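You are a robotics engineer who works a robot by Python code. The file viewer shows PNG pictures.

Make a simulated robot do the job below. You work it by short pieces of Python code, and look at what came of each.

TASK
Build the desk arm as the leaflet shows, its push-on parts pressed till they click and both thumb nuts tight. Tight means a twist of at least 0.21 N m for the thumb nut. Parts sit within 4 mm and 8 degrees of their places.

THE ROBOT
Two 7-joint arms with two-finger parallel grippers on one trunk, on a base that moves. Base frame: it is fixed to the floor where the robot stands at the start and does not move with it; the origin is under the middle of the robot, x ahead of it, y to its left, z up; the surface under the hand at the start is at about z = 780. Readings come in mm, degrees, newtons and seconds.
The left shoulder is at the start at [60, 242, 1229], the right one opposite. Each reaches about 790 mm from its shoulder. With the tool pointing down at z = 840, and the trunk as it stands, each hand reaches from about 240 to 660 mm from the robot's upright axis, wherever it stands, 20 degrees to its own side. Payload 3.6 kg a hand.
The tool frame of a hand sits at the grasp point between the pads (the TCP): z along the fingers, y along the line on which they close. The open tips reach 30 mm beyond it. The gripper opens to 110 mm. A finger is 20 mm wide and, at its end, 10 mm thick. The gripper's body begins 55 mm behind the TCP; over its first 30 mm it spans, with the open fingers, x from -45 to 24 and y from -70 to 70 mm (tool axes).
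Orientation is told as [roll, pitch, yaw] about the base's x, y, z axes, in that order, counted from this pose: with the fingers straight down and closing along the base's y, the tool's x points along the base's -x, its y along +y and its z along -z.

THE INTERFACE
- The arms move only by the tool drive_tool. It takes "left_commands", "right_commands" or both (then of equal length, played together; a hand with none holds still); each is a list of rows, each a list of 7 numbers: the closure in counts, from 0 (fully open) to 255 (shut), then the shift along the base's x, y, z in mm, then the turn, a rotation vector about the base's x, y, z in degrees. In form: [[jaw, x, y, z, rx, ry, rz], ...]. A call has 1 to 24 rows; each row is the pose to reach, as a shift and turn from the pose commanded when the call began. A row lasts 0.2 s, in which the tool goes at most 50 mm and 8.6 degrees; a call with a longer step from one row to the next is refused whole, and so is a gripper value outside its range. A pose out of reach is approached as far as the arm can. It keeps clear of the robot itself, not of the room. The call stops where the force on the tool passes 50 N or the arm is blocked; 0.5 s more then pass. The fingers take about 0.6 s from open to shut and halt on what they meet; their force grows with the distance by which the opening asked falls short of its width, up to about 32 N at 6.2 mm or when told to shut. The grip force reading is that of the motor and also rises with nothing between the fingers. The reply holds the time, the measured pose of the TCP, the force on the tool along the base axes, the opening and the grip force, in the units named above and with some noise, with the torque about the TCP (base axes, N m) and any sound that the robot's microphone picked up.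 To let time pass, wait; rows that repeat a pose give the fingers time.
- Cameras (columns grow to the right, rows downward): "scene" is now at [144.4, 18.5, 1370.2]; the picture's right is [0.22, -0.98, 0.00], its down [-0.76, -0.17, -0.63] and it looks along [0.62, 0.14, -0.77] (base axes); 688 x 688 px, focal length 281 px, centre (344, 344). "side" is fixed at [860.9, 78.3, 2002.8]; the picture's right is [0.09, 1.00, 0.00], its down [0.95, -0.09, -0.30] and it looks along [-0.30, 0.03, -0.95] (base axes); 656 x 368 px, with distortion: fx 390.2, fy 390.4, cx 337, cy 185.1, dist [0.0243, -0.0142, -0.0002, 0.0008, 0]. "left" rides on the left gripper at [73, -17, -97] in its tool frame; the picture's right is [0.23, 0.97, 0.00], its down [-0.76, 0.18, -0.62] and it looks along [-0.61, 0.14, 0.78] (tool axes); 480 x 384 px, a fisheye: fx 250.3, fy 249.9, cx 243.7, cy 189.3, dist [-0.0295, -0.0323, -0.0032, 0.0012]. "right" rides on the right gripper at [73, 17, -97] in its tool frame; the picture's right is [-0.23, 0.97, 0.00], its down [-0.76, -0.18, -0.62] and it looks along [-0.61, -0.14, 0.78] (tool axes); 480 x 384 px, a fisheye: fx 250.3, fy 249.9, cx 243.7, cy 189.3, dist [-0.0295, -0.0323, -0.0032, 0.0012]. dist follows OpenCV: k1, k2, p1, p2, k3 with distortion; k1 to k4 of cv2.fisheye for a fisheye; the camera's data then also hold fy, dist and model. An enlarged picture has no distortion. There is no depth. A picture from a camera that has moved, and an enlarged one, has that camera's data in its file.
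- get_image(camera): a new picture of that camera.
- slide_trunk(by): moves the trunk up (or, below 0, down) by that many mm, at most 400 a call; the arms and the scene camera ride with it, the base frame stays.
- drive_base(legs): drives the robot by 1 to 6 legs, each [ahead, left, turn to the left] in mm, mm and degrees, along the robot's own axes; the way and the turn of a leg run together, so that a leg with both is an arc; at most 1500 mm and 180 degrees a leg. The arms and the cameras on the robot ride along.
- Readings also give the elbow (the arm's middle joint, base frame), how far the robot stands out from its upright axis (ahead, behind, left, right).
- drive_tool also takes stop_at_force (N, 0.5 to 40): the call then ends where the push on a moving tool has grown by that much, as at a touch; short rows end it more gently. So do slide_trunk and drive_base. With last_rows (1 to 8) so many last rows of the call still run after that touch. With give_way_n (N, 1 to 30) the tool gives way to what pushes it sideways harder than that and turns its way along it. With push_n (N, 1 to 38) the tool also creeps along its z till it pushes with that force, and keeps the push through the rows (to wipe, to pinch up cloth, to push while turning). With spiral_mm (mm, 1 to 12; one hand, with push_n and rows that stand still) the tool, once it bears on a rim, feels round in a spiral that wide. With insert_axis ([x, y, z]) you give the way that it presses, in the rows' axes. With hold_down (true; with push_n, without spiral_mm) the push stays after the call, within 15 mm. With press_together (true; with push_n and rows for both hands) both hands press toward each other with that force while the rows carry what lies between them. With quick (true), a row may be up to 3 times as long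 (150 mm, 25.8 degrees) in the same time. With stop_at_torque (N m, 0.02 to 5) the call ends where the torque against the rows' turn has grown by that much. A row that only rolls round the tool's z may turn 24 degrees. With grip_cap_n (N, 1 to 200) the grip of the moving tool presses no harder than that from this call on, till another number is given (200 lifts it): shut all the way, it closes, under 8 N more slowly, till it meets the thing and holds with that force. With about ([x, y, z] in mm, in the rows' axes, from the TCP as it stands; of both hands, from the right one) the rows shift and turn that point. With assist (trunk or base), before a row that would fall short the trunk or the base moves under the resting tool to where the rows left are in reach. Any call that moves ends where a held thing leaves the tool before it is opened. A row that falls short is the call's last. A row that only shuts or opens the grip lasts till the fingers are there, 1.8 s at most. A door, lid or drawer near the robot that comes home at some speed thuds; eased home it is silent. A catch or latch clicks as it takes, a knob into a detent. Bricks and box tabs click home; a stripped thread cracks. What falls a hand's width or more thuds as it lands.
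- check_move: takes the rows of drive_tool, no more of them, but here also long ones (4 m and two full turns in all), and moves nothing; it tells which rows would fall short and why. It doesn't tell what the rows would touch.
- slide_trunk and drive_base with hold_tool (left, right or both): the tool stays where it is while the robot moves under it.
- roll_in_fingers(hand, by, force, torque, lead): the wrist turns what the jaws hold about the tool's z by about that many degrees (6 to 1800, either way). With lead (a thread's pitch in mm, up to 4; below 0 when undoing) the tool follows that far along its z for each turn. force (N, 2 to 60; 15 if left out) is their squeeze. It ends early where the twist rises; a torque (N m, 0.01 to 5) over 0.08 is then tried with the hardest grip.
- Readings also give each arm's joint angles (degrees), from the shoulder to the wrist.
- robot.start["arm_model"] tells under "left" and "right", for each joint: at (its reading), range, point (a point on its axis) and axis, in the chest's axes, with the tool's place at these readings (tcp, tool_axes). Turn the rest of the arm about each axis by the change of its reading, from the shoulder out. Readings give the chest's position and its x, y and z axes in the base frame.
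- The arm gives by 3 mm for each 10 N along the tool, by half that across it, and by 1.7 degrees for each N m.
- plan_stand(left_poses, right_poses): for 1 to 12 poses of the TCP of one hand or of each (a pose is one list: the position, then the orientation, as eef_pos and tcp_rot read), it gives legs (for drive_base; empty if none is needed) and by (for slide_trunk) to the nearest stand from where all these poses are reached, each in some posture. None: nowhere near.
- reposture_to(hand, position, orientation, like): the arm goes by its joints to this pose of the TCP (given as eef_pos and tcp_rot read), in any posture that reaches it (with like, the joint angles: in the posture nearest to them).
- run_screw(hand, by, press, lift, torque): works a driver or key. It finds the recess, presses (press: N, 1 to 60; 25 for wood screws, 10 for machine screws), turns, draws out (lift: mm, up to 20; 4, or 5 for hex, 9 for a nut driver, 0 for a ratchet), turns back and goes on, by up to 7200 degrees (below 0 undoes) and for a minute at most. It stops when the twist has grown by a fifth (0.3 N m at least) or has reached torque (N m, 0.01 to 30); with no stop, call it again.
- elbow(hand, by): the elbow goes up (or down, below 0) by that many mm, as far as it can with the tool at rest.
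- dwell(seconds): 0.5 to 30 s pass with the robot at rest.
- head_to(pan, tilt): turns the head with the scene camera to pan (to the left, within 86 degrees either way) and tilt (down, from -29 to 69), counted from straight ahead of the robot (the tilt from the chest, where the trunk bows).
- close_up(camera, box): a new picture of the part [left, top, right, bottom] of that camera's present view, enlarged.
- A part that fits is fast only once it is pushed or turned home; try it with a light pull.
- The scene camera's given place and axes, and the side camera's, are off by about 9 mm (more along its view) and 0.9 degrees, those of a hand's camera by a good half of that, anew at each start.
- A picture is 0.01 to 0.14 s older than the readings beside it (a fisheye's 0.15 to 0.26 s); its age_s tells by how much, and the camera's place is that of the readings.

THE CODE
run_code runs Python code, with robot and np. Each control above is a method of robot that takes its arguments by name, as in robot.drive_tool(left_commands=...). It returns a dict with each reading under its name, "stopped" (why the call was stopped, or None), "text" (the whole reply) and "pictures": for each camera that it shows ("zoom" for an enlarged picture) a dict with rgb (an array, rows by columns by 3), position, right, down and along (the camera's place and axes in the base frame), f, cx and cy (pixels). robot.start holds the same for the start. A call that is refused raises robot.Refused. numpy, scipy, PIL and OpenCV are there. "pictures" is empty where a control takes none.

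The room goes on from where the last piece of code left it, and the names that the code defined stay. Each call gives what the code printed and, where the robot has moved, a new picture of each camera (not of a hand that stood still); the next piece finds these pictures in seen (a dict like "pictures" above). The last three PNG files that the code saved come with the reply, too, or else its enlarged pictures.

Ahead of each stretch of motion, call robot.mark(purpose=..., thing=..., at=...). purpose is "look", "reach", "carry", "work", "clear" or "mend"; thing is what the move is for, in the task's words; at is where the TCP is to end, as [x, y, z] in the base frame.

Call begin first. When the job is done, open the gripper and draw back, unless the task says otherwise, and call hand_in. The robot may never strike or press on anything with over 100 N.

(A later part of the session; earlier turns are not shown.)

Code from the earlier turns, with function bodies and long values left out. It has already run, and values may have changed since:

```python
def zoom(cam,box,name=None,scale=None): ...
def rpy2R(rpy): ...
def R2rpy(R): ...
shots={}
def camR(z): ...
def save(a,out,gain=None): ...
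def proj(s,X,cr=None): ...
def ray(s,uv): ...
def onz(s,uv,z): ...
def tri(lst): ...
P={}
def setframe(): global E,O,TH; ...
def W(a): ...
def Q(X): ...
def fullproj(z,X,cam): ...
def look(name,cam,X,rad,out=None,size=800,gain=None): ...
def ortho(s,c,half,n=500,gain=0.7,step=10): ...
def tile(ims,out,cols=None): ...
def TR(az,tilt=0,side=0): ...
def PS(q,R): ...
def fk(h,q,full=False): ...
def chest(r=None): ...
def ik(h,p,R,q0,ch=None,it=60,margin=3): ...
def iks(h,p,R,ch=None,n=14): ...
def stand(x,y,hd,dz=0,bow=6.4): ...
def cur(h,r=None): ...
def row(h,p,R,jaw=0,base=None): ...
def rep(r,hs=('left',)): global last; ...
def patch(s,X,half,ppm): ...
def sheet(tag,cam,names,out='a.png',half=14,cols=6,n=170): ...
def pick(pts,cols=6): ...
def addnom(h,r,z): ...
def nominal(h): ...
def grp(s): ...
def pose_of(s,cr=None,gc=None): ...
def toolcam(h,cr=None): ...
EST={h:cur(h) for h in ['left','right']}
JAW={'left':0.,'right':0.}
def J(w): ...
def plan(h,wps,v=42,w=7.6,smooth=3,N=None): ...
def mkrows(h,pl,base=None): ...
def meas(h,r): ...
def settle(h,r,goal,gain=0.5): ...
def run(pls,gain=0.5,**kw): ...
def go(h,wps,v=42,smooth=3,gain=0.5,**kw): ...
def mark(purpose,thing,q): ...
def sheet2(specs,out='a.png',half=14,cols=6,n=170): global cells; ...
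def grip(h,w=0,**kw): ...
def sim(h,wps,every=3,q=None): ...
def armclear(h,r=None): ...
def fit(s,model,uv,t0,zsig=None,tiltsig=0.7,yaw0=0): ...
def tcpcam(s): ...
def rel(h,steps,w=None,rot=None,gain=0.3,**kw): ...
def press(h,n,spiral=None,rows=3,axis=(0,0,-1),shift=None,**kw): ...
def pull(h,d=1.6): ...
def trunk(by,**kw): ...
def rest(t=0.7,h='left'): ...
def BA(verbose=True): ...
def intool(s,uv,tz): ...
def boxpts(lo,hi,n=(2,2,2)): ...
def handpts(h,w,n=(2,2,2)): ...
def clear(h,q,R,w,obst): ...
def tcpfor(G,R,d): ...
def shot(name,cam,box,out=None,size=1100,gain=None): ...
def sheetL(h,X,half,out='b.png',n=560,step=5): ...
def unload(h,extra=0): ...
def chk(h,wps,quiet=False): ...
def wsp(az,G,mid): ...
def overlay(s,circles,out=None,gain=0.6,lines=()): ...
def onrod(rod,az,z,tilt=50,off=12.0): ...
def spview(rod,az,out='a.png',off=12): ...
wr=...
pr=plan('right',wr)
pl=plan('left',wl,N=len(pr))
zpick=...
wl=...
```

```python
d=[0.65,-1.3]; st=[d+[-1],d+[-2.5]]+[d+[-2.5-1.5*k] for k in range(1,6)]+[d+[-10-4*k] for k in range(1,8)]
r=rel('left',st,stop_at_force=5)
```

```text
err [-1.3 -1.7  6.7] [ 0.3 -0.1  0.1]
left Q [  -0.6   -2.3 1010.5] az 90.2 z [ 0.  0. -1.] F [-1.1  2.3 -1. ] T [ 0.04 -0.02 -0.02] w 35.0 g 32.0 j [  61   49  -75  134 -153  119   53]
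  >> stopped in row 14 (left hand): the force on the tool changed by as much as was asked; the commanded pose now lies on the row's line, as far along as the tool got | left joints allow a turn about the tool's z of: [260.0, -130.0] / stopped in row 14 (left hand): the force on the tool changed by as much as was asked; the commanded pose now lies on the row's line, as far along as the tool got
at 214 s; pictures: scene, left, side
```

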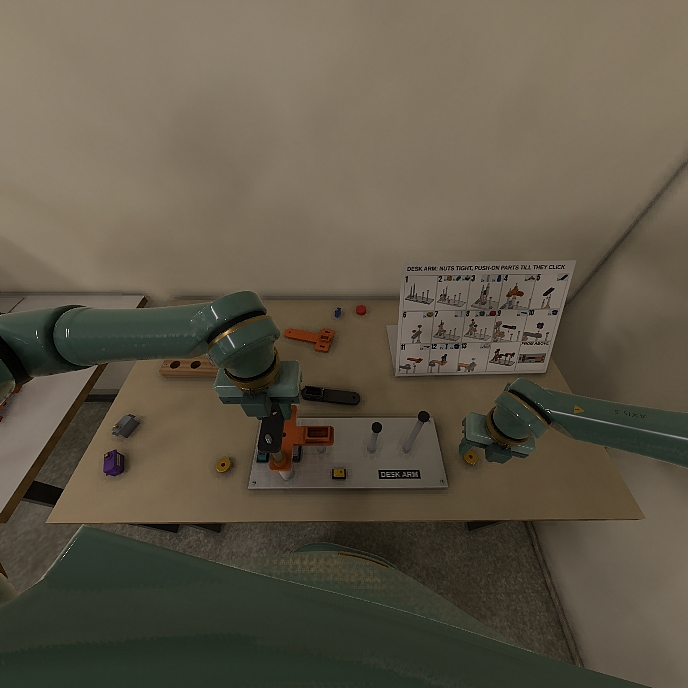

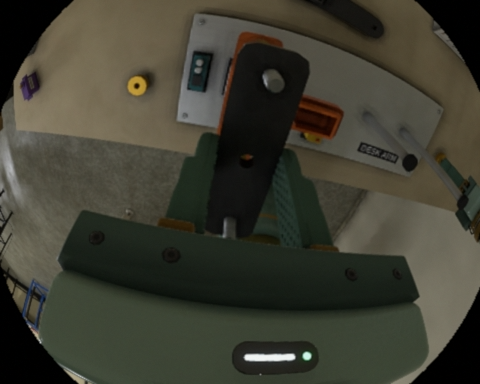

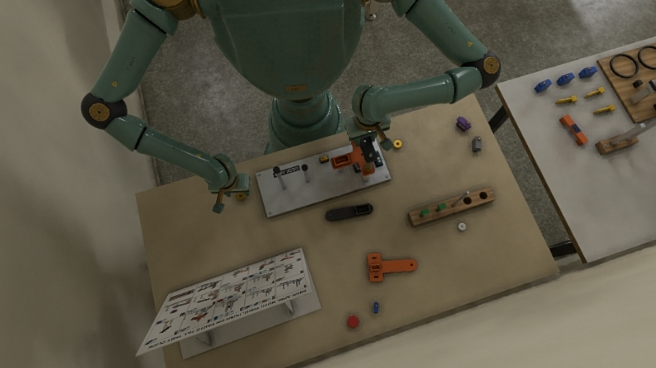

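```python
mark('work','black top bar',[0,0,1010])
r=press('left',12,rows=3); unload('left')
mark('clear','black top bar',[0,0,1055])
grip('left',48)
wl=[([0,0,1048],None,None,18),([-70,20,1062],None,None),([-150,10,1020],TR(95),None),([-145,-25,920],TR(100),None),([-142.5,-31,848],TR(100),48,28)]
if chk('left',wl+[([-142.5,-31,814],None,None,10)]):
    mark('reach','thumb nut',[-142.5,-31,814])
    r=go('left',wl); armclear('left'); rest(0.7)
    sheetL('left',[-142.5,-31,793.5],20,'a.png',n=400)
    look('v1','scene',W([0,50,998]),16,size=500); look('v2','right',W([0,-50,998]),16,size=500);look('v3','scene',W([0,-50,998]),16,size=500)
    tile([overlay(v,[([0,y,zz],4,'cyan') for y in(-50,50) for zz in(988,)]) for v in('v1','v2','v3')],'b.png')
```

```text
left Q [  -0.7   -2.3 1010.3] az 90.2 z [ 0.  0. -1.] F [ 1.   1.6 12.2] T [-0.05  0.02  0.04] w 35.0 g 31.9 j [  61   49  -75  134 -153  118   53]
  >> None | left joints allow a turn about the tool's z of: [260.0, -130.0]
left Q [  -0.7   -2.3 1010.3] az 90.2 z [ 0.01  0.   -1.  ] F [1.8 2.4 3.8] T [-0.04 -0.02 -0.01] w 35.0 g 31.9 j [  61   49  -75  134 -153  118   53]
  >> None | left joints allow a turn about the tool's z of: [260.0, -130.0]
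   err [ 0.6 -0.6  0.1] [-0.   0.1  0. ]
left Q [  -0.1   -2.9 1010.4] az 90.2 z [ 0.  0. -1.] F [ 0.4 -0.1  0. ] T [ 0.03 -0.01 -0.01] w 48.1 g 0.1 j [  61   49  -75  134 -153  119   53]
  >> None | left joints allow a turn about the tool's z of: [260.0, -130.0]
left 17 rows: every row is in reach
   err [ 0.1 -0.5 -1.7] [-0.1  0.1 -0.2]
left Q [-142.4  -31.5  846.3] az 99.8 z [-0. -0. -1.] F [0.3 0.4 0.1] T [ 0.03  0.01 -0.04] w 48.1 g 0.0 j [  32   69  -77  123 -157   77   62]
  >> None | left joints allow a turn about the tool's z of: [260.0, -120.0]
elbow [-379. -121. 1178.] wrist [-139.  -31. 1036.] forearm axis to rods [144. 164.]
   err [-0.  -0.1 -0.4] [-0.1  0.  -0.1]
left Q [-142.5  -31.4  846.7] az 99.8 z [-0. -0. -1.] F [ 0.2 -0.2 -0.3] T [-0.01 -0.04 -0.01] w 48.1 g 0.0 j [  32   69  -77  123 -157   77   62]
tcp [-142.5  -31.3  846.9]
Traceback (most recent call last):
  File "code84", line 11, in <module>
    look('v1','scene',W([0,50,998]),16,size=500); look('v2','right',W([0,-50,998]),16,size=500);look('v3','scene',W([0,-50,998]),16,size=500)
                                                  ~~~~^^^^^^^^^^^^^^^^^^^^^^^^^^^^^^^^^^^^^^^^^
  File "code10", line 28, in look
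    return shot(name,cam,b,out,size,gain)
  File "code47", line 4, in shot
    d=_shot0(name,cam,box,out,size,gain)
  File "code7", line 15, in shot
    r=robot.close_up(camera=cam,box=[int(round(b)) for b in box]); z=dict(r['pictures']['zoom'])
Refused: the op, or a key or number that it needs
at 221 s; pictures: scene, left, side, a.png
```

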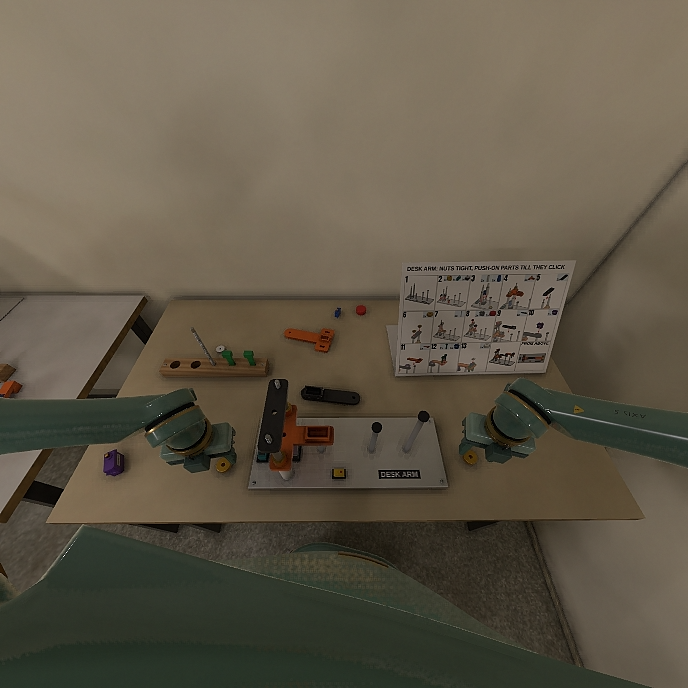

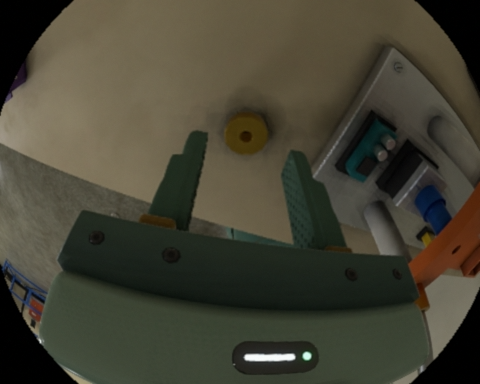

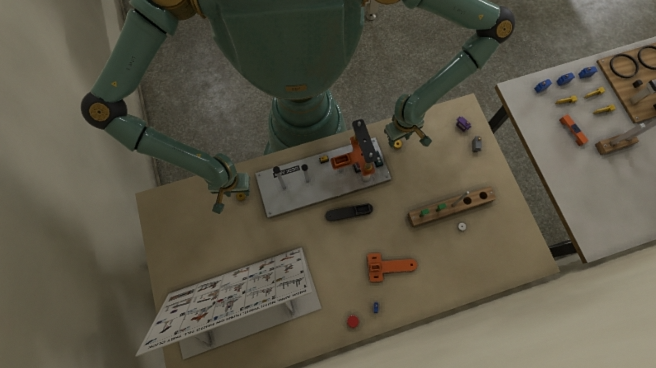

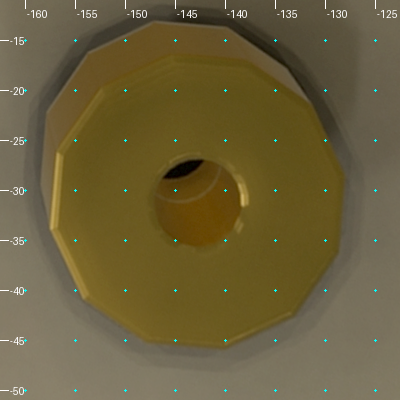

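```python
look('v1','scene',W([0,50,996]),16,size=560); look('v3','scene',W([0,-50,996]),16,size=560)
tile([overlay(v,[([0,y,zz],4,'cyan') for y in(-50,50) for zz in(988,)],lines=[([[5,y,zz],[7,y,zz]],'red') for y in(-50,50) for zz in range(988,1007,2)]) for v in('v1','v3')],'b.png')
```

```text
at 221 s; pictures: b.png
```

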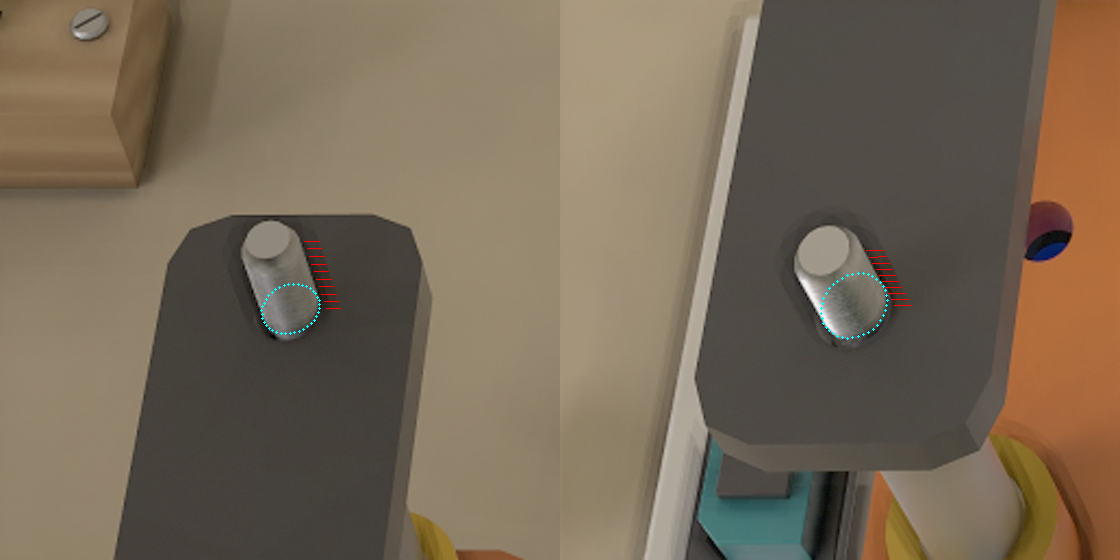

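```python
go('left',[([-142.6,-31,813],TR(114.5),None,12)]); grip('left'); rest(0.5); zpick=EST['left'][0][2]
sheetL('left',[-142.5,-31,793.5],20,'a.png',n=400)
wl=[([-143,-29,860],None,None,22),([-148,20,1020],None,None),([-90,50,1062],TR(118),None),([-20,50,1058],TR(120),None,25),([0,50,1052],None,None,12),([0,50,1045],None,None,6)]
if chk('left',wl+[([0,50,1015],None,None,10)]):
    mark('carry','thumb nut',[0,50,1045])
    r=go('left',wl); armclear('left'); rest(0.8)
    def nutview(h,y):
        t=Q(EST[h][0]); zt=t[2]-zpick+793.5; print('nut top',zt,t)
        look('v1','scene',W([0,y,zt-10]),28,size=500); look('v2','side',W([0,y,zt-10]),28,size=800); look('v3',h,W([0,y,zt-10]),26,size=500)
        cs=[([0,y,zt],4.5,'red'),([0,y,zt],14.5,'red'),([0,y,zt-14],14.5,'yellow'),([0,y,988],4,'cyan'),([0,y,1005.8],3,'cyan')]
        tile([overlay('v1',cs),overlay('v2',cs).crop((150,0,650,450)),overlay('v3',cs)],'b.png')
    nutview('left',50)
```

```text
err [-0.1  0.7  1.1] [ 0.   0.2 -0. ]
left Q [-142.7  -30.3  814.1] az 114.5 z [-0.  0. -1.] F [-0.7  0.1  0.8] T [-0.02 -0.01 -0.01] w 48.1 g 0.1 j [  27   66  -74  116 -158   74   76]
  >> None | left joints allow a turn about the tool's z of: [280.0, -110.0]
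   err [0.2 0.2 0.2] [-0.1  0.2  0.1]
left Q [-142.4  -30.5  813.7] az 114.6 z [-0.01 -0.   -1.  ] F [0.  0.2 0.2] T [-0.03  0.02 -0.02] w 27.1 g 31.5 j [  27   66  -74  116 -158   74   76]
  >> None | left joints allow a turn about the tool's z of: [280.0, -110.0]
   err [0.2 0.1 0.1] [-0.1  0.1  0.1]
left Q [-142.4  -30.5  813.7] az 114.6 z [-0.01 -0.   -1.  ] F [-0.2 -0.5  1.4] T [ 0.01 -0.02 -0.03] w 27.1 g 31.9 j [  27   66  -74  116 -158   74   76]
tcp [-142.5  -30.5  813.7]
left 19 rows: every row is in reach
   err [-0.4  0.8 -0.5] [ 0.3 -0.1 -0.1]
left Q [  -0.4   50.8 1044.5] az 119.9 z [ 0.    0.01 -1.  ] F [-0.3 -0.2 -1.6] T [-0.02 -0.01 -0.02] w 27.1 g 32.2 j [  64   48  -68  126 -151  125   71]
  >> None | left joints allow a turn about the tool's z of: [270.0, -110.0]
elbow [-280.   -3. 1190.] wrist [   1.   48. 1234.] forearm axis to rods [242. 225.]
   err [-0.4  0.5 -0.2] [ 0.1 -0.  -0.1]
left Q [  -0.6   50.9 1044.5] az 119.9 z [ 0.    0.01 -1.  ] F [-0.  -0.5 -0.9] T [0.02 0.03 0.  ] w 27.1 g 31.9 j [  64   48  -68  126 -151  125   71]
nut top 1024.442 [  -0.41   50.69 1044.6 ]
at 228 s; pictures: scene, left, side, a.png, b.png
```

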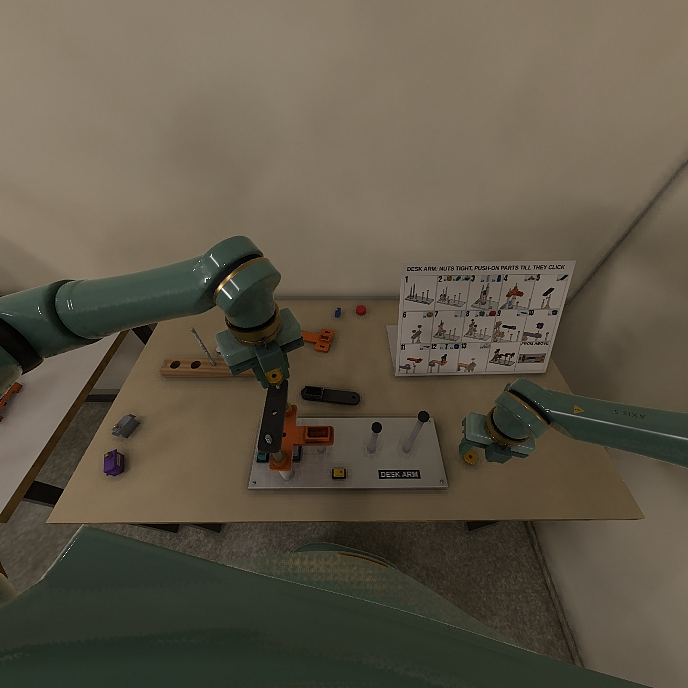

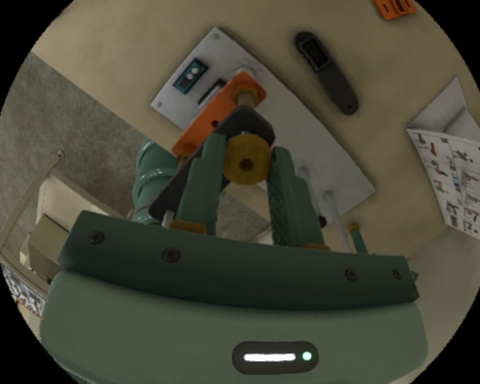

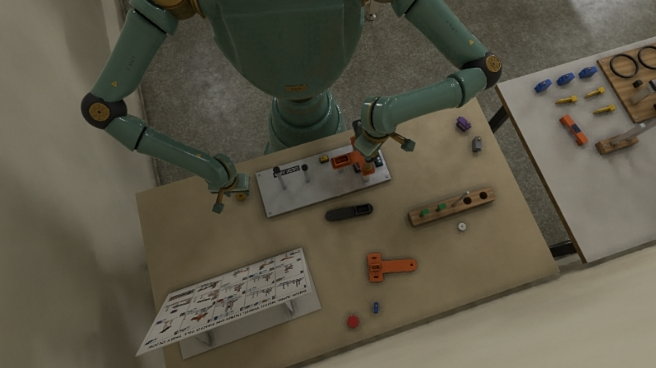

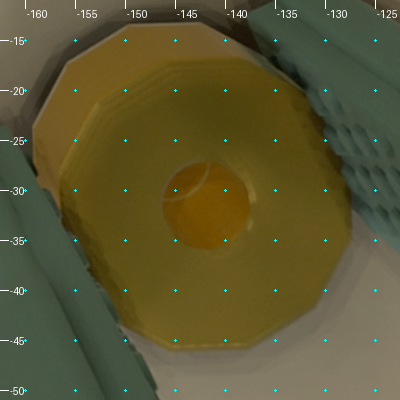

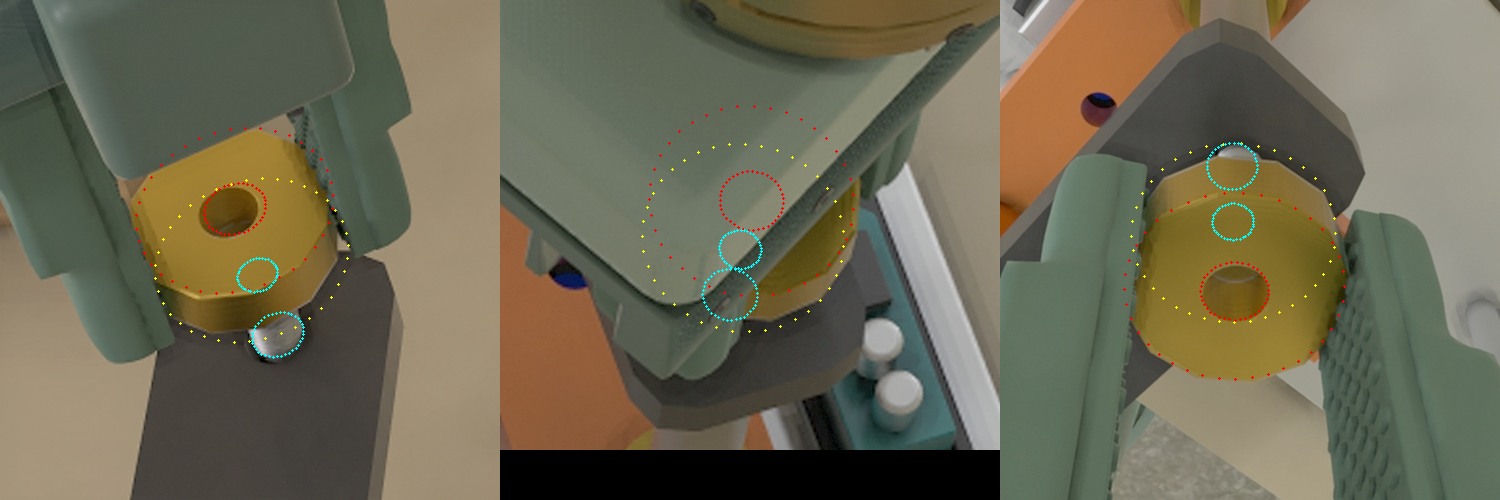

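```python
d=[0.6,0.0]; st=[d+[-1],d+[-2.5]]+[d+[-2.5-1.5*k] for k in range(1,19)]
r=rel('left',st,stop_at_force=4); rest(0.5); nutview('left',50)
```

```text
err [-1.5  0.6 13. ] [ 0.1 -0.  -0. ]
left Q [  -1.3   51.2 1028.1] az 119.9 z [ 0.    0.01 -1.  ] F [-0.3  2.5 -1.5] T [-0.05  0.01 -0.03] w 27.1 g 31.9 j [  62   48  -69  125 -152  123   71]
  >> stopped in row 13 (left hand): the force on the tool changed by as much as was asked; the commanded pose now lies on the row's line, as far along as the tool got | left joints allow a turn about the tool's z of: [270.0, -110.0] / stopped in row 13 (left hand): the force on the tool changed by as much as was asked; the commanded pose now lies on the row's line, as far along as the tool got
   err [0. 0. 0.] [ 0.   0.  -0.1]
left Q [  -1.3   51.2 1028.1] az 119.8 z [ 0.    0.01 -1.  ] F [-0.   1.3 -1.6] T [-0.01  0.03 -0.02] w 27.1 g 32.2 j [  62   48  -69  125 -152  123   71]
nut top 1007.9419999999999 [  -1.29   51.24 1028.1 ]
at 232 s; pictures: scene, left, side, b.png
```

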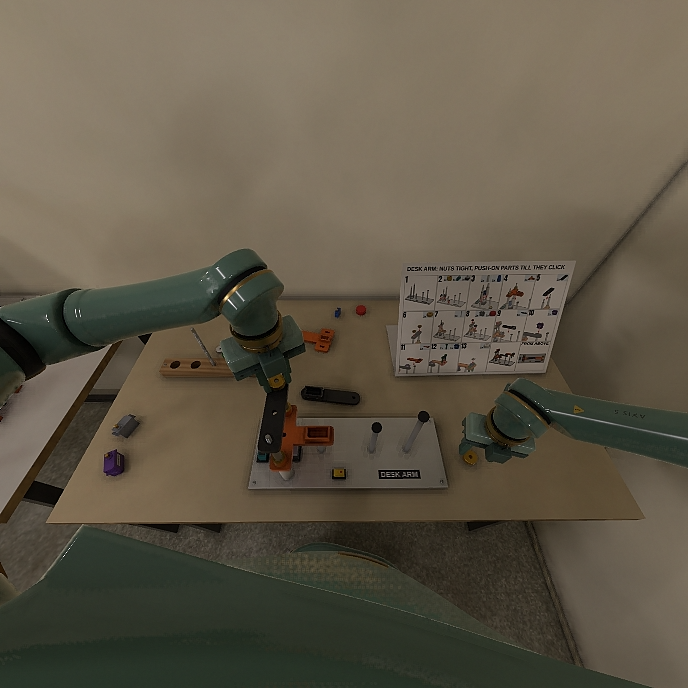

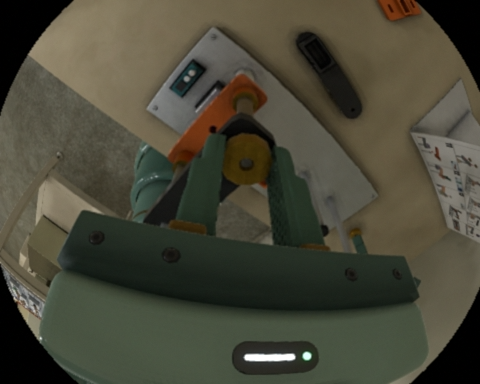

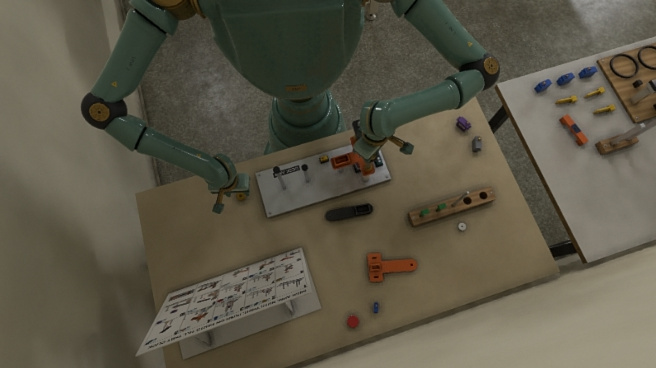

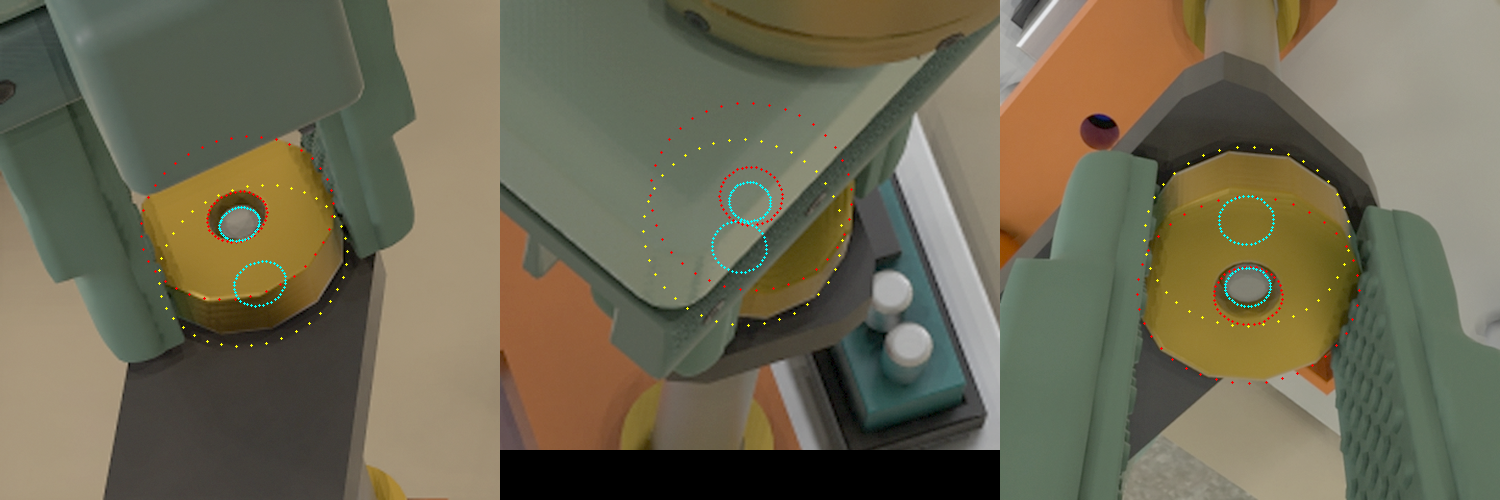

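```python
mark('work','thumb nut',[0,50,1021])
r=robot.roll_in_fingers(hand='left',by=720,torque=0.28,lead=1.25); settle('left',r,None); rep(r); JAW['left']=J(r['left_width'])
def nutz(y,z0,h=None):
    look('v1','scene',W([0,y,z0]),26,size=600); ims=[ortho('v1',[0,y,z0],20,400,step=2)]
    if h: look('v3',h,W([0,y,z0]),26,size=600); ims.append(ortho('v3',[0,y,z0],20,400,step=2)); print('cam',Q(pose_of(shots['v3'])[0]))
    tile(ims,'b.png'); print('scene',Q(pose_of(shots['v1'])[0]))
nutz(50,1005.8,'left')
```

```text
left Q [   2.1   49.  1024.5] az -60.7 z [ 0.01  0.   -1.  ] F [ 1.1 -0.4 -0.3] T [0.01 0.03 0.04] w 42.1 g 0.0 j [  91   49 -103  124 -128   93  -90]
  >> None | fingers rolled: 720.0 / strokes: 5
cam [  53.57   -6.52 1123.62]
scene [ 114.87 -214.75 1436.46]
at 269 s; pictures: scene, left, side, b.png
```

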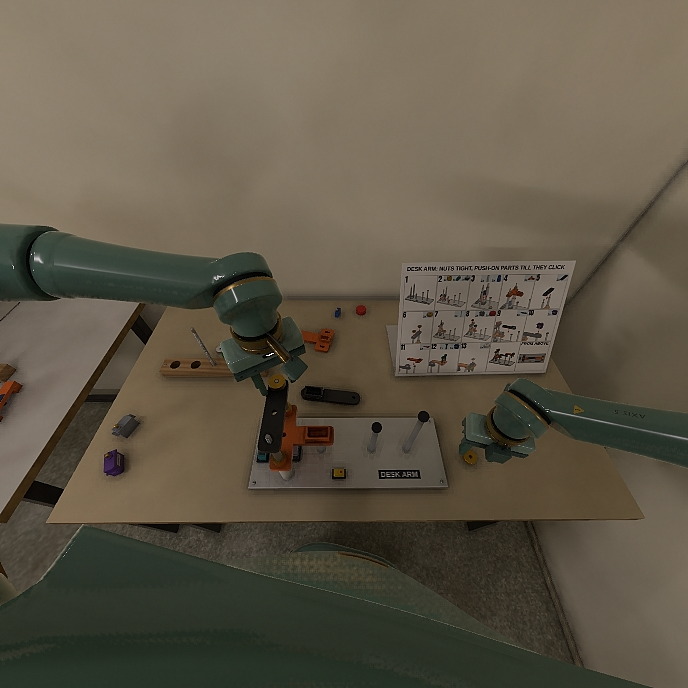

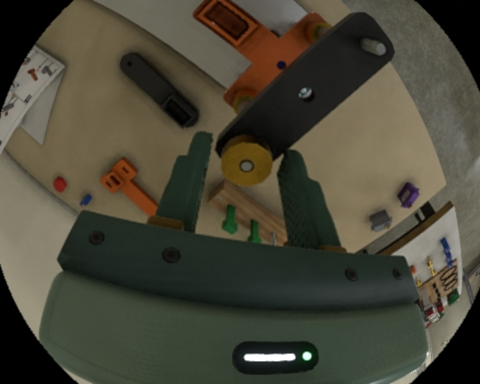

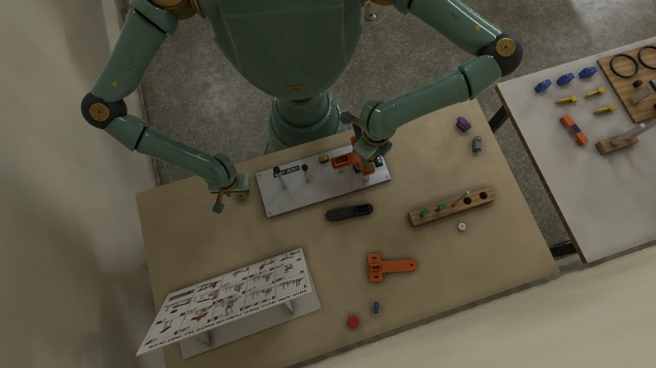

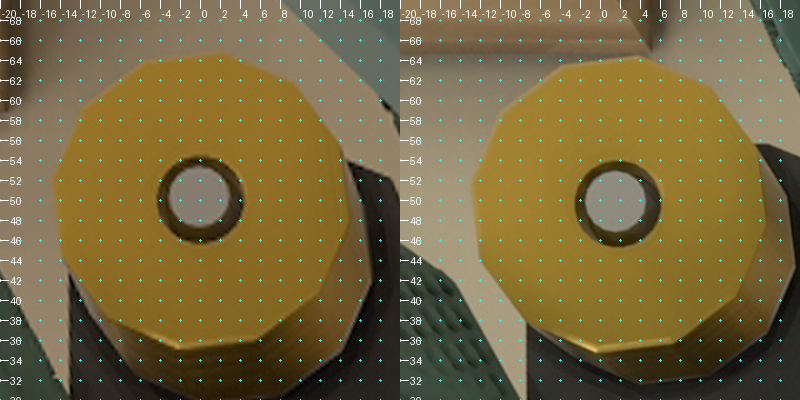

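```python
r=robot.roll_in_fingers(hand='left',by=1800,torque=0.28,lead=1.25); settle('left',r,None); rep(r); JAW['left']=J(r['left_width'])
nutz(50,1000.3,'left')
```

```text
left Q [   0.8   51.2 1024.1] az -39.7 z [ 0.01 -0.   -1.  ] F [0.1 0.8 0.2] T [-0.   -0.02  0.02] w 43.0 g 0.0 j [  89   49 -101  124 -130   95  -70]
  >> the twist at the wrist rose to the torque asked for | fingers rolled: 754.0 / strokes: 6 / stopped: the twist at the wrist rose to the torque asked for
cam [  68.85   18.46 1123.38]
scene [ 114.87 -214.75 1436.46]
at 322 s; pictures: scene, left, side, b.png
```

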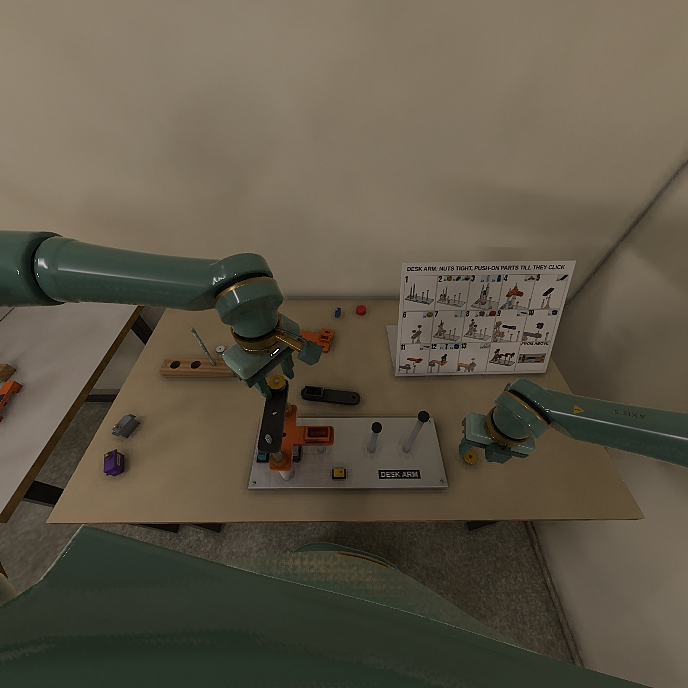

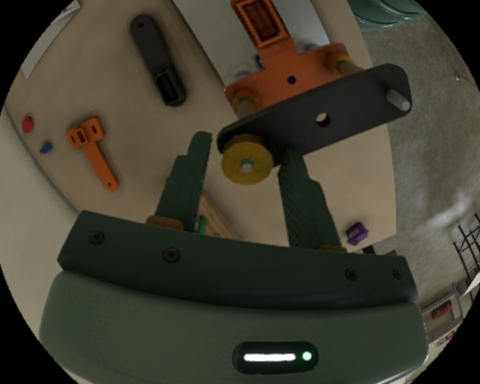

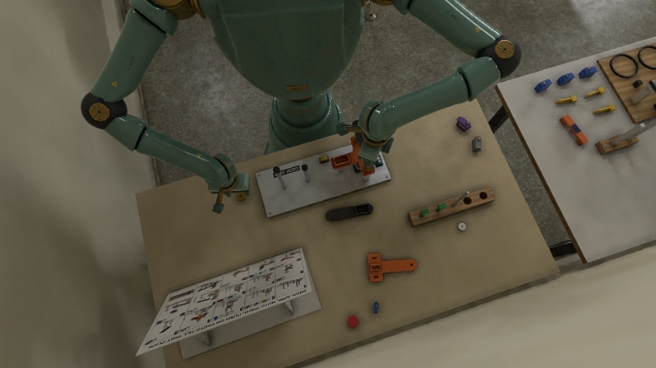

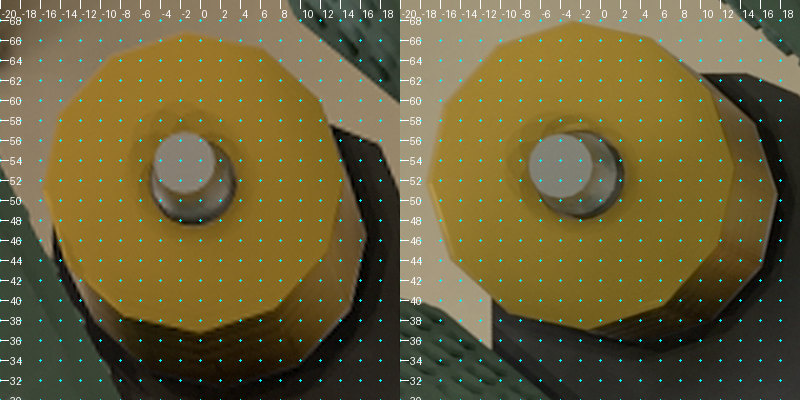

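```python
rest(0.5)
look('v1','scene',W([0,0,990]),75,size=1100); look('v2','side',W([0,0,990]),75,size=1200); look('v3','left',W([0,10,990]),50,size=1100)
tile([ortho(v,[0,-20,990],42,504,step=5,gain=0.5) for v in('v1','v2','v3')],'a.png')
look('v4','left',W([5,50,994]),20,'b.png',size=700,gain=0.5)
print([Q(pose_of(shots[v])[0]) for v in('v1','v2','v3')])
```

```text
err [0. 0. 0.] [0. 0. 0.]
left Q [   0.8   51.2 1024.1] az -39.7 z [ 0.01 -0.   -1.  ] F [-0.3 -0.5  0.7] T [-0.03  0.03  0.  ] w 43.0 g 0.0 j [  89   49 -101  124 -130   95  -70]
[array([ 114.87, -214.75, 1436.46]), array([ 214.15,  401.45, 2008.26]), array([  68.85,   18.46, 1123.38])]
at 323 s; pictures: scene, side, a.png, b.png
```

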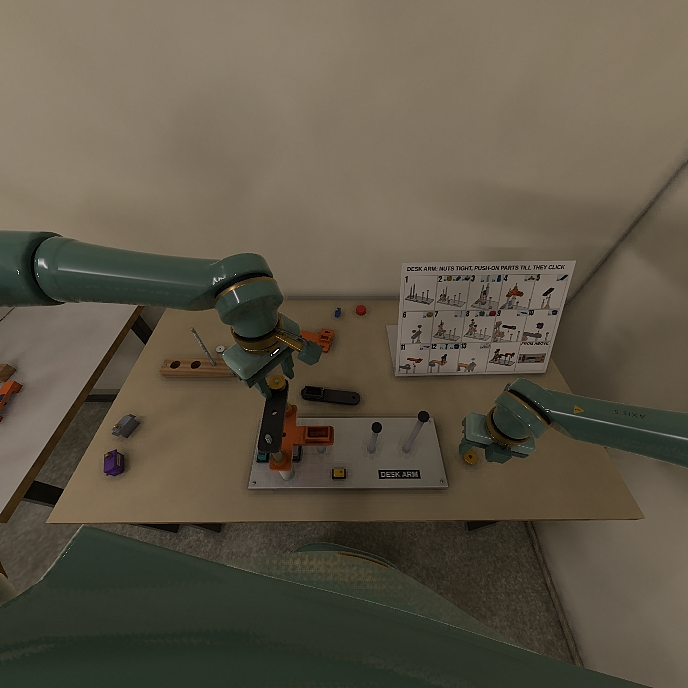

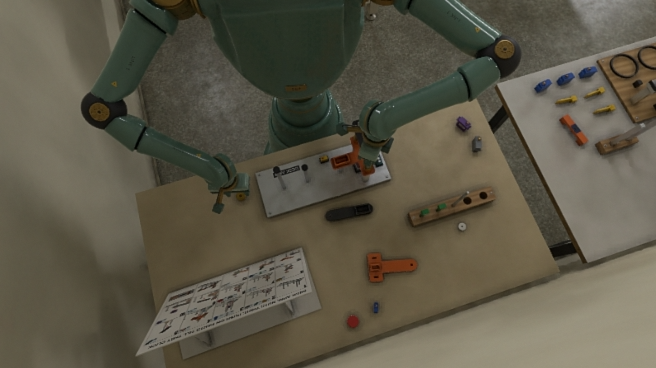

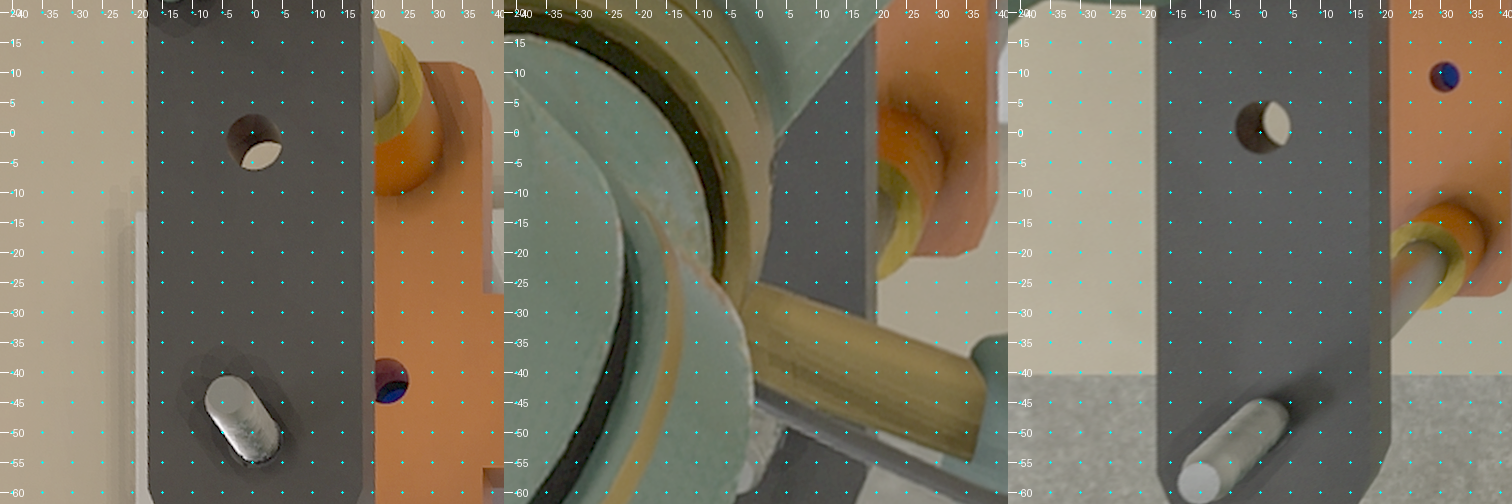

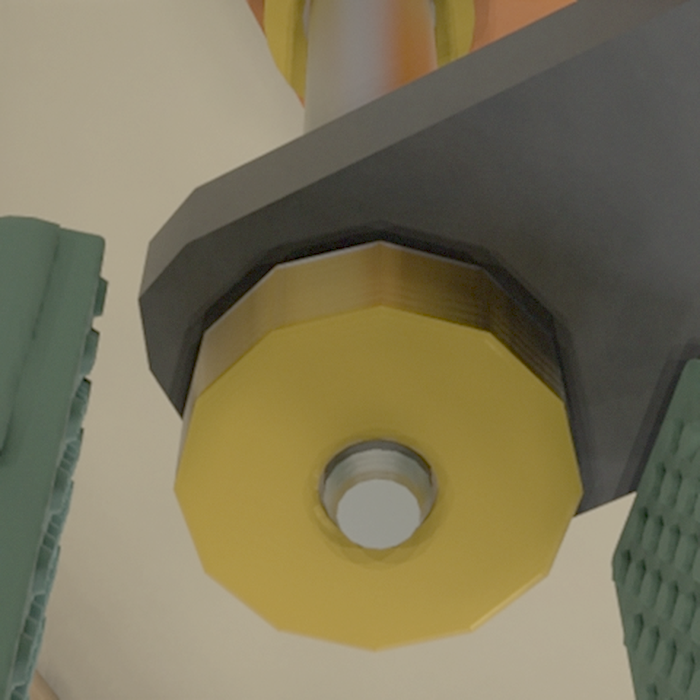

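```python
rest(0.5,'right')
c=[403.8,-17,793.5]
for v,cam in[('v1','scene'),('v2','side'),('v3','right')]: look(v,cam,W(c),30,size=800)
tile([ortho(v,c,22,440,step=2,gain=0.55) for v in('v1','v2','v3')],'a.png')
print([Q(pose_of(shots[v])[0]) for v in('v1','v2','v3')])
```

```text
err [ 0.2 -0.8 -0.6] [-0.1  0.1 -0.1]
right Q [404.4 -18.4 848.5] az 74.9 z [-0. -0. -1.] F [-0.4  0.7  0.1] T [ 0.02 -0.   -0.02] w 47.5 g 0.0 j [  70   43 -108  101 -136   72   50]
[array([ 114.87, -214.75, 1436.46]), array([ 214.15,  401.45, 2008.26]), array([442.66,  40.41, 936.82])]
at 323 s; pictures: scene, side, a.png
```

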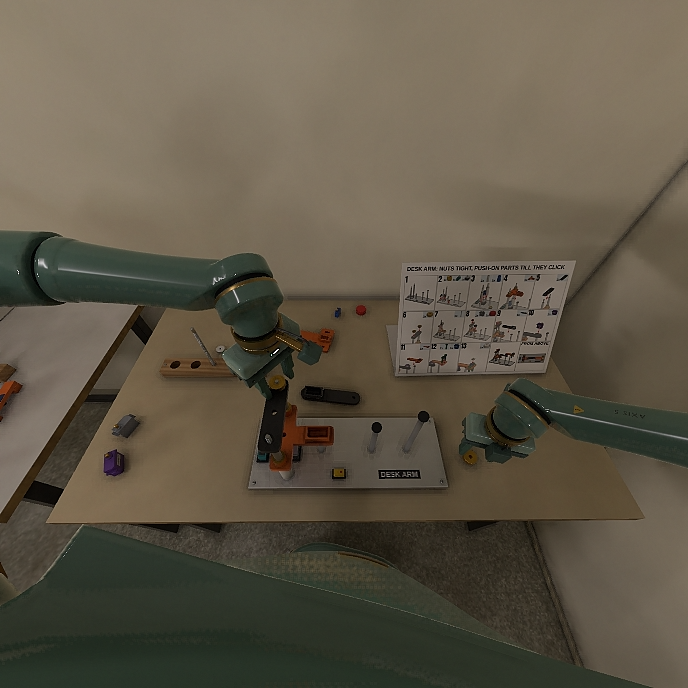

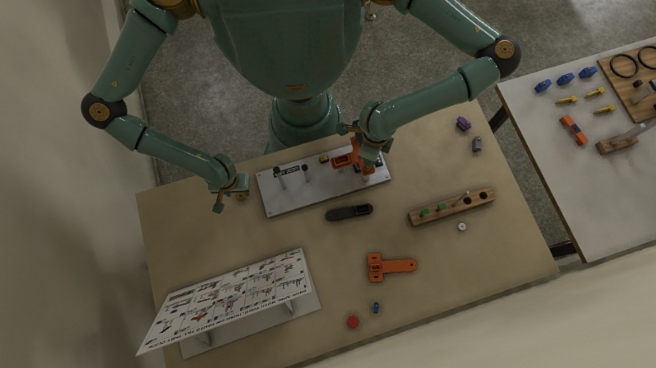

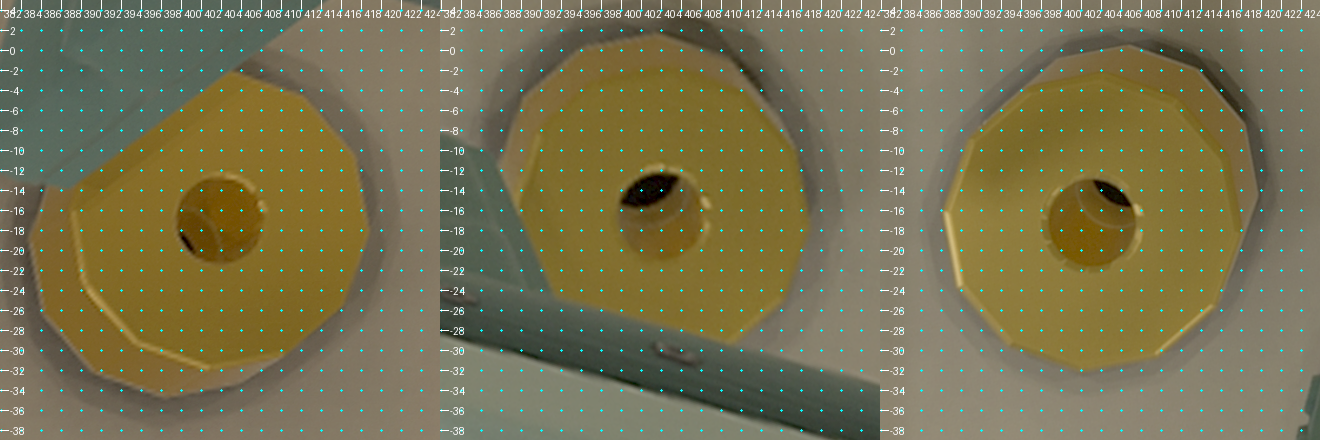

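```python
def twist(h,tq=0.3,step=1.2,n=24):
    r=robot.drive_tool(**{h+'_commands':[[255,0,0,0,0,0,-step*(k+1)] for k in range(n)]},stop_at_torque=tq); settle(h,r,None); rep(r,(h,))
    r=robot.dwell(seconds=0.5); rep(r,(h,)); return r
go('left',[([0.6,50.8,1023],TR(-43),None,3)],smooth=1); grip('left'); rest(0.5)
r=twist('left',0.3)
```

```text
err [-1.2 -1.1 -0.4] [-0.1 -0.1  0.3]
left Q [  -0.6   49.7 1022.6] az -42.7 z [ 0. -0. -1.] F [0.3 0.3 0. ] T [-0.03  0.02  0.01] w 43.0 g 0.1 j [  89   49 -102  124 -130   95  -73]
  >> None | left joints allow a turn about the tool's z of: [110.0, -270.0]
   err [ 0.2  0.2 -0.3] [-0.2 -0.  -0.3]
left Q [   0.2   50.4 1022.5] az -43.1 z [ 0. -0. -1.] F [-0.6  1.9  1.7] T [ 0.04 -0.06  0.03] w 28.0 g 32.0 j [  89   49 -102  124 -130   95  -73]
  >> None | left joints allow a turn about the tool's z of: [110.0, -270.0]
   err [ 0.1  0.1 -0.2] [-0.1 -0.  -0.2]
left Q [   0.2   50.4 1022.5] az -43.1 z [ 0. -0. -1.] F [0.1 2.7 1.9] T [ 0.02 -0.09  0.06] w 27.9 g 32.3 j [  89   49 -102  124 -130   95  -73]
left Q [   0.3   50.2 1022.5] az -43.4 z [ 0.  0. -1.] F [-0.4  1.6  1.3] T [0.01 0.08 0.06] w 28.1 g 31.9 j [  89   49 -102  124 -130   95  -73]
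  >> stopped in row 3 (left hand): the torque grew by the amount asked; the commanded pose is now the measured one | left joints allow a turn about the tool's z of: [110.0, -270.0] / stopped in row 3 (left hand): the torque grew by the amount asked; the commanded pose is now the measured one
left Q [   0.3   50.2 1022.5] az -43.4 z [ 0.  0. -1.] F [0.9 2.1 1.3] T [-0.01  0.06  0.11] w 28.1 g 31.9 j [  89   49 -102  124 -130   95  -73]
at 326 s; pictures: scene, left, side
```

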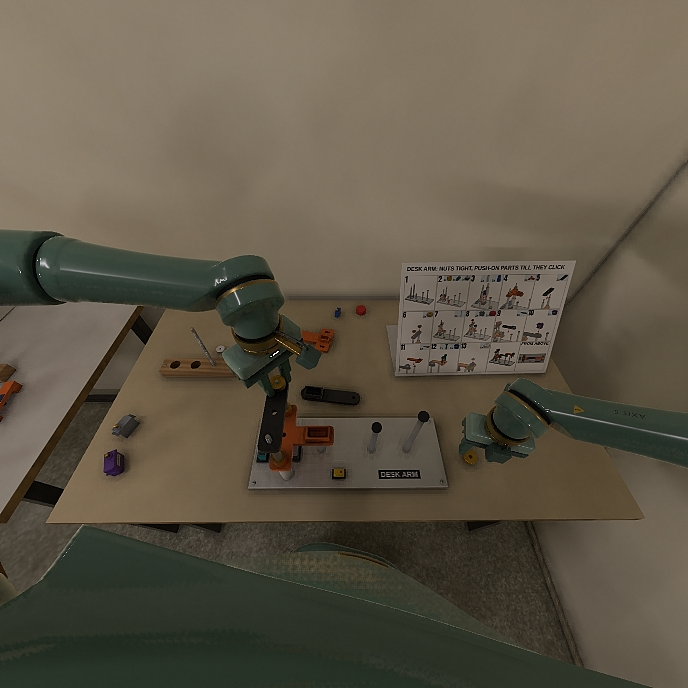

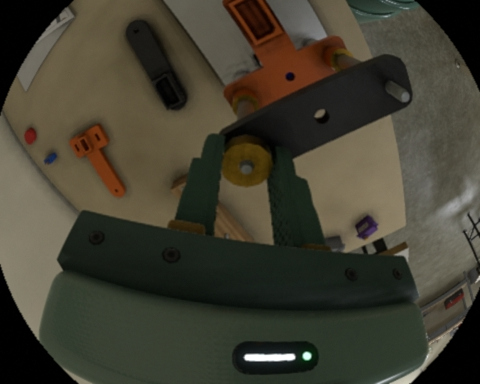

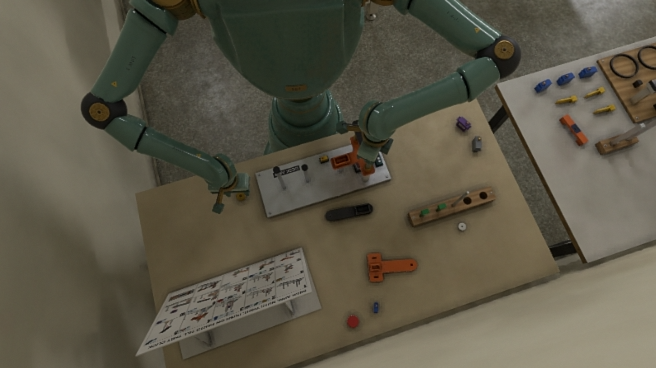

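```python
mark('clear','thumb nut',[0,50,1060])
grip('left',42)
wl=[([0,50,1062],None,None,18),([-110,130,1065],TR(-20),None),([-230,225.7,1040],TR(0),26),([-230,225.7,1000],None,None,20)]
wr=[([403,-17.4,813],TR(73),None,10)]
pl=plan('left',wl); pr=plan('right',wr,N=len(pl))
if chk('left',wl+[([-230,225.7,965],None,None,20)]):
    mark('reach','thumb nut',[403,-17.4,813])
    r=run({'left':pl,'right':pr}); grip('right'); rest(0.5,'right'); zpick=EST['right'][0][2]
    sheetL('right',[403,-17.4,793.5],20,'a.png',n=400)
    wr=[([403,-17,860],None,None,22),([385,-25,1020],TR(80),None),([270,-45,1062],TR(90),None),([40,-50,1060],TR(100),None),([0,-50,1054],None,None,15),([0,-50,1043],None,None,6)]
    sim('right',wr,5)
    if chk('right',wr+[([0,-50,1020],None,None,10)]):
        mark('carry','thumb nut',[0,-50,1043])
        r=go('right',wr); armclear('right'); rest(0.8,'right'); nutview('right',-50)
```

```text
err [-0.9  0.4 -0.5] [-0.1  0.1 -0.4]
left Q [  -0.6   50.6 1022. ] az -43.8 z [ 0. -0. -1.] F [0.3 1.1 0.4] T [-0.03 -0.01  0.06] w 42.0 g 0.1 j [  89   49 -102  124 -130   95  -74]
  >> None | left joints allow a turn about the tool's z of: [110.0, -270.0]
left 15 rows: every row is in reach
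   err [ 0.1 -0.8  0.2] [ 0.3 -0.  -0.1]
   err [ 0.8  0.6 -0.9] [ 0.2  0.3 -0.1]
left Q [-229.9  224.9 1000.2] az -0.1 z [ 0.    0.01 -1.  ] F [0.  0.2 0.3] T [ 0.01 -0.    0.  ] w 26.0 g 0.1 j [  86   63  -98   79 -117   89  -87]
right Q [403.8 -16.8 812.1] az 72.9 z [-0.  0. -1.] F [ 0.9 -0.6 -0.9] T [0.04 0.04 0.  ] w 47.5 g 0.0 j [  66   41 -108   95 -137   68   52]
  >> None | left joints allow a turn about the tool's z of: [80.0, -280.0] / right joints allow a turn about the tool's z of: [140.0, -240.0]
   err [ 0.5  0.1 -0. ] [-0.   0.2 -0.1]
right Q [403.9 -17.  812.5] az 72.9 z [-0.01  0.   -1.  ] F [ 0.7 -0.2  0.8] T [-0.04 -0.   -0.01] w 28.0 g 31.8 j [  66   41 -108   95 -137   68   52]
  >> None | right joints allow a turn about the tool's z of: [140.0, -240.0]
   err [ 0.3  0.1 -0. ] [-0.   0.1 -0. ]
right Q [403.9 -17.  812.5] az 72.9 z [-0.01  0.   -1.  ] F [0.4 0.  0.4] T [-0.02 -0.01 -0.02] w 28.0 g 31.8 j [  66   41 -108   95 -137   68   52]
tcp [403.7 -17.  812.5]
0 [404. -17. 820.] [  67.   41. -108.   96. -137.   69.   52.] e0.000 [ 583. -179. 1170.]
5 [390. -23. 978.] [  86.   49. -106.  119. -131.   87.   47.] e0.000 [ 614. -183. 1257.]
10 [ 227.  -46. 1062.] [  94.   23.  -98.  123. -125.  100.   56.] e0.000 [ 511.  -83. 1290.]
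15 [  36.  -50. 1059.] [  92.  -13.  -97.   96. -124.  101.   56.] e0.000 [ 324.  -44. 1279.]
20 [  -0.  -50. 1043.] [  90.  -20.  -98.   88. -125.  100.   55.] e0.000 [ 287.  -51. 1269.]
right 24 rows: every row is in reach
   err [-1.1 -2.1  0.8] [-0.2 -0.  -0.1]
right Q [  -1.1  -52.1 1043.8] az 99.9 z [ 0. -0. -1.] F [ 0.6 -0.2 -1.4] T [ 0.01 -0.    0.01] w 28.0 g 32.0 j [  90  -20  -98   88 -124  100   55]
  >> None | right joints allow a turn about the tool's z of: [140.0, -230.0]
elbow [ 284.  -49. 1270.] wrist [  -1.  -50. 1234.] forearm axis to rods [228. 249.]
   err [-0.7 -0.9  0.7] [ 0.  -0.  -0.1]
right Q [  -1.3  -51.9 1044.1] az 99.9 z [ 0. -0. -1.] F [ 0.4  0.2 -0.8] T [-0.    0.04  0.02] w 28.0 g 32.6 j [  90  -20  -98   88 -124  100   55]
nut top 1024.806 [  -0.99  -51.56 1043.82]
at 337 s; pictures: scene, right, left, side, a.png, b.png
```

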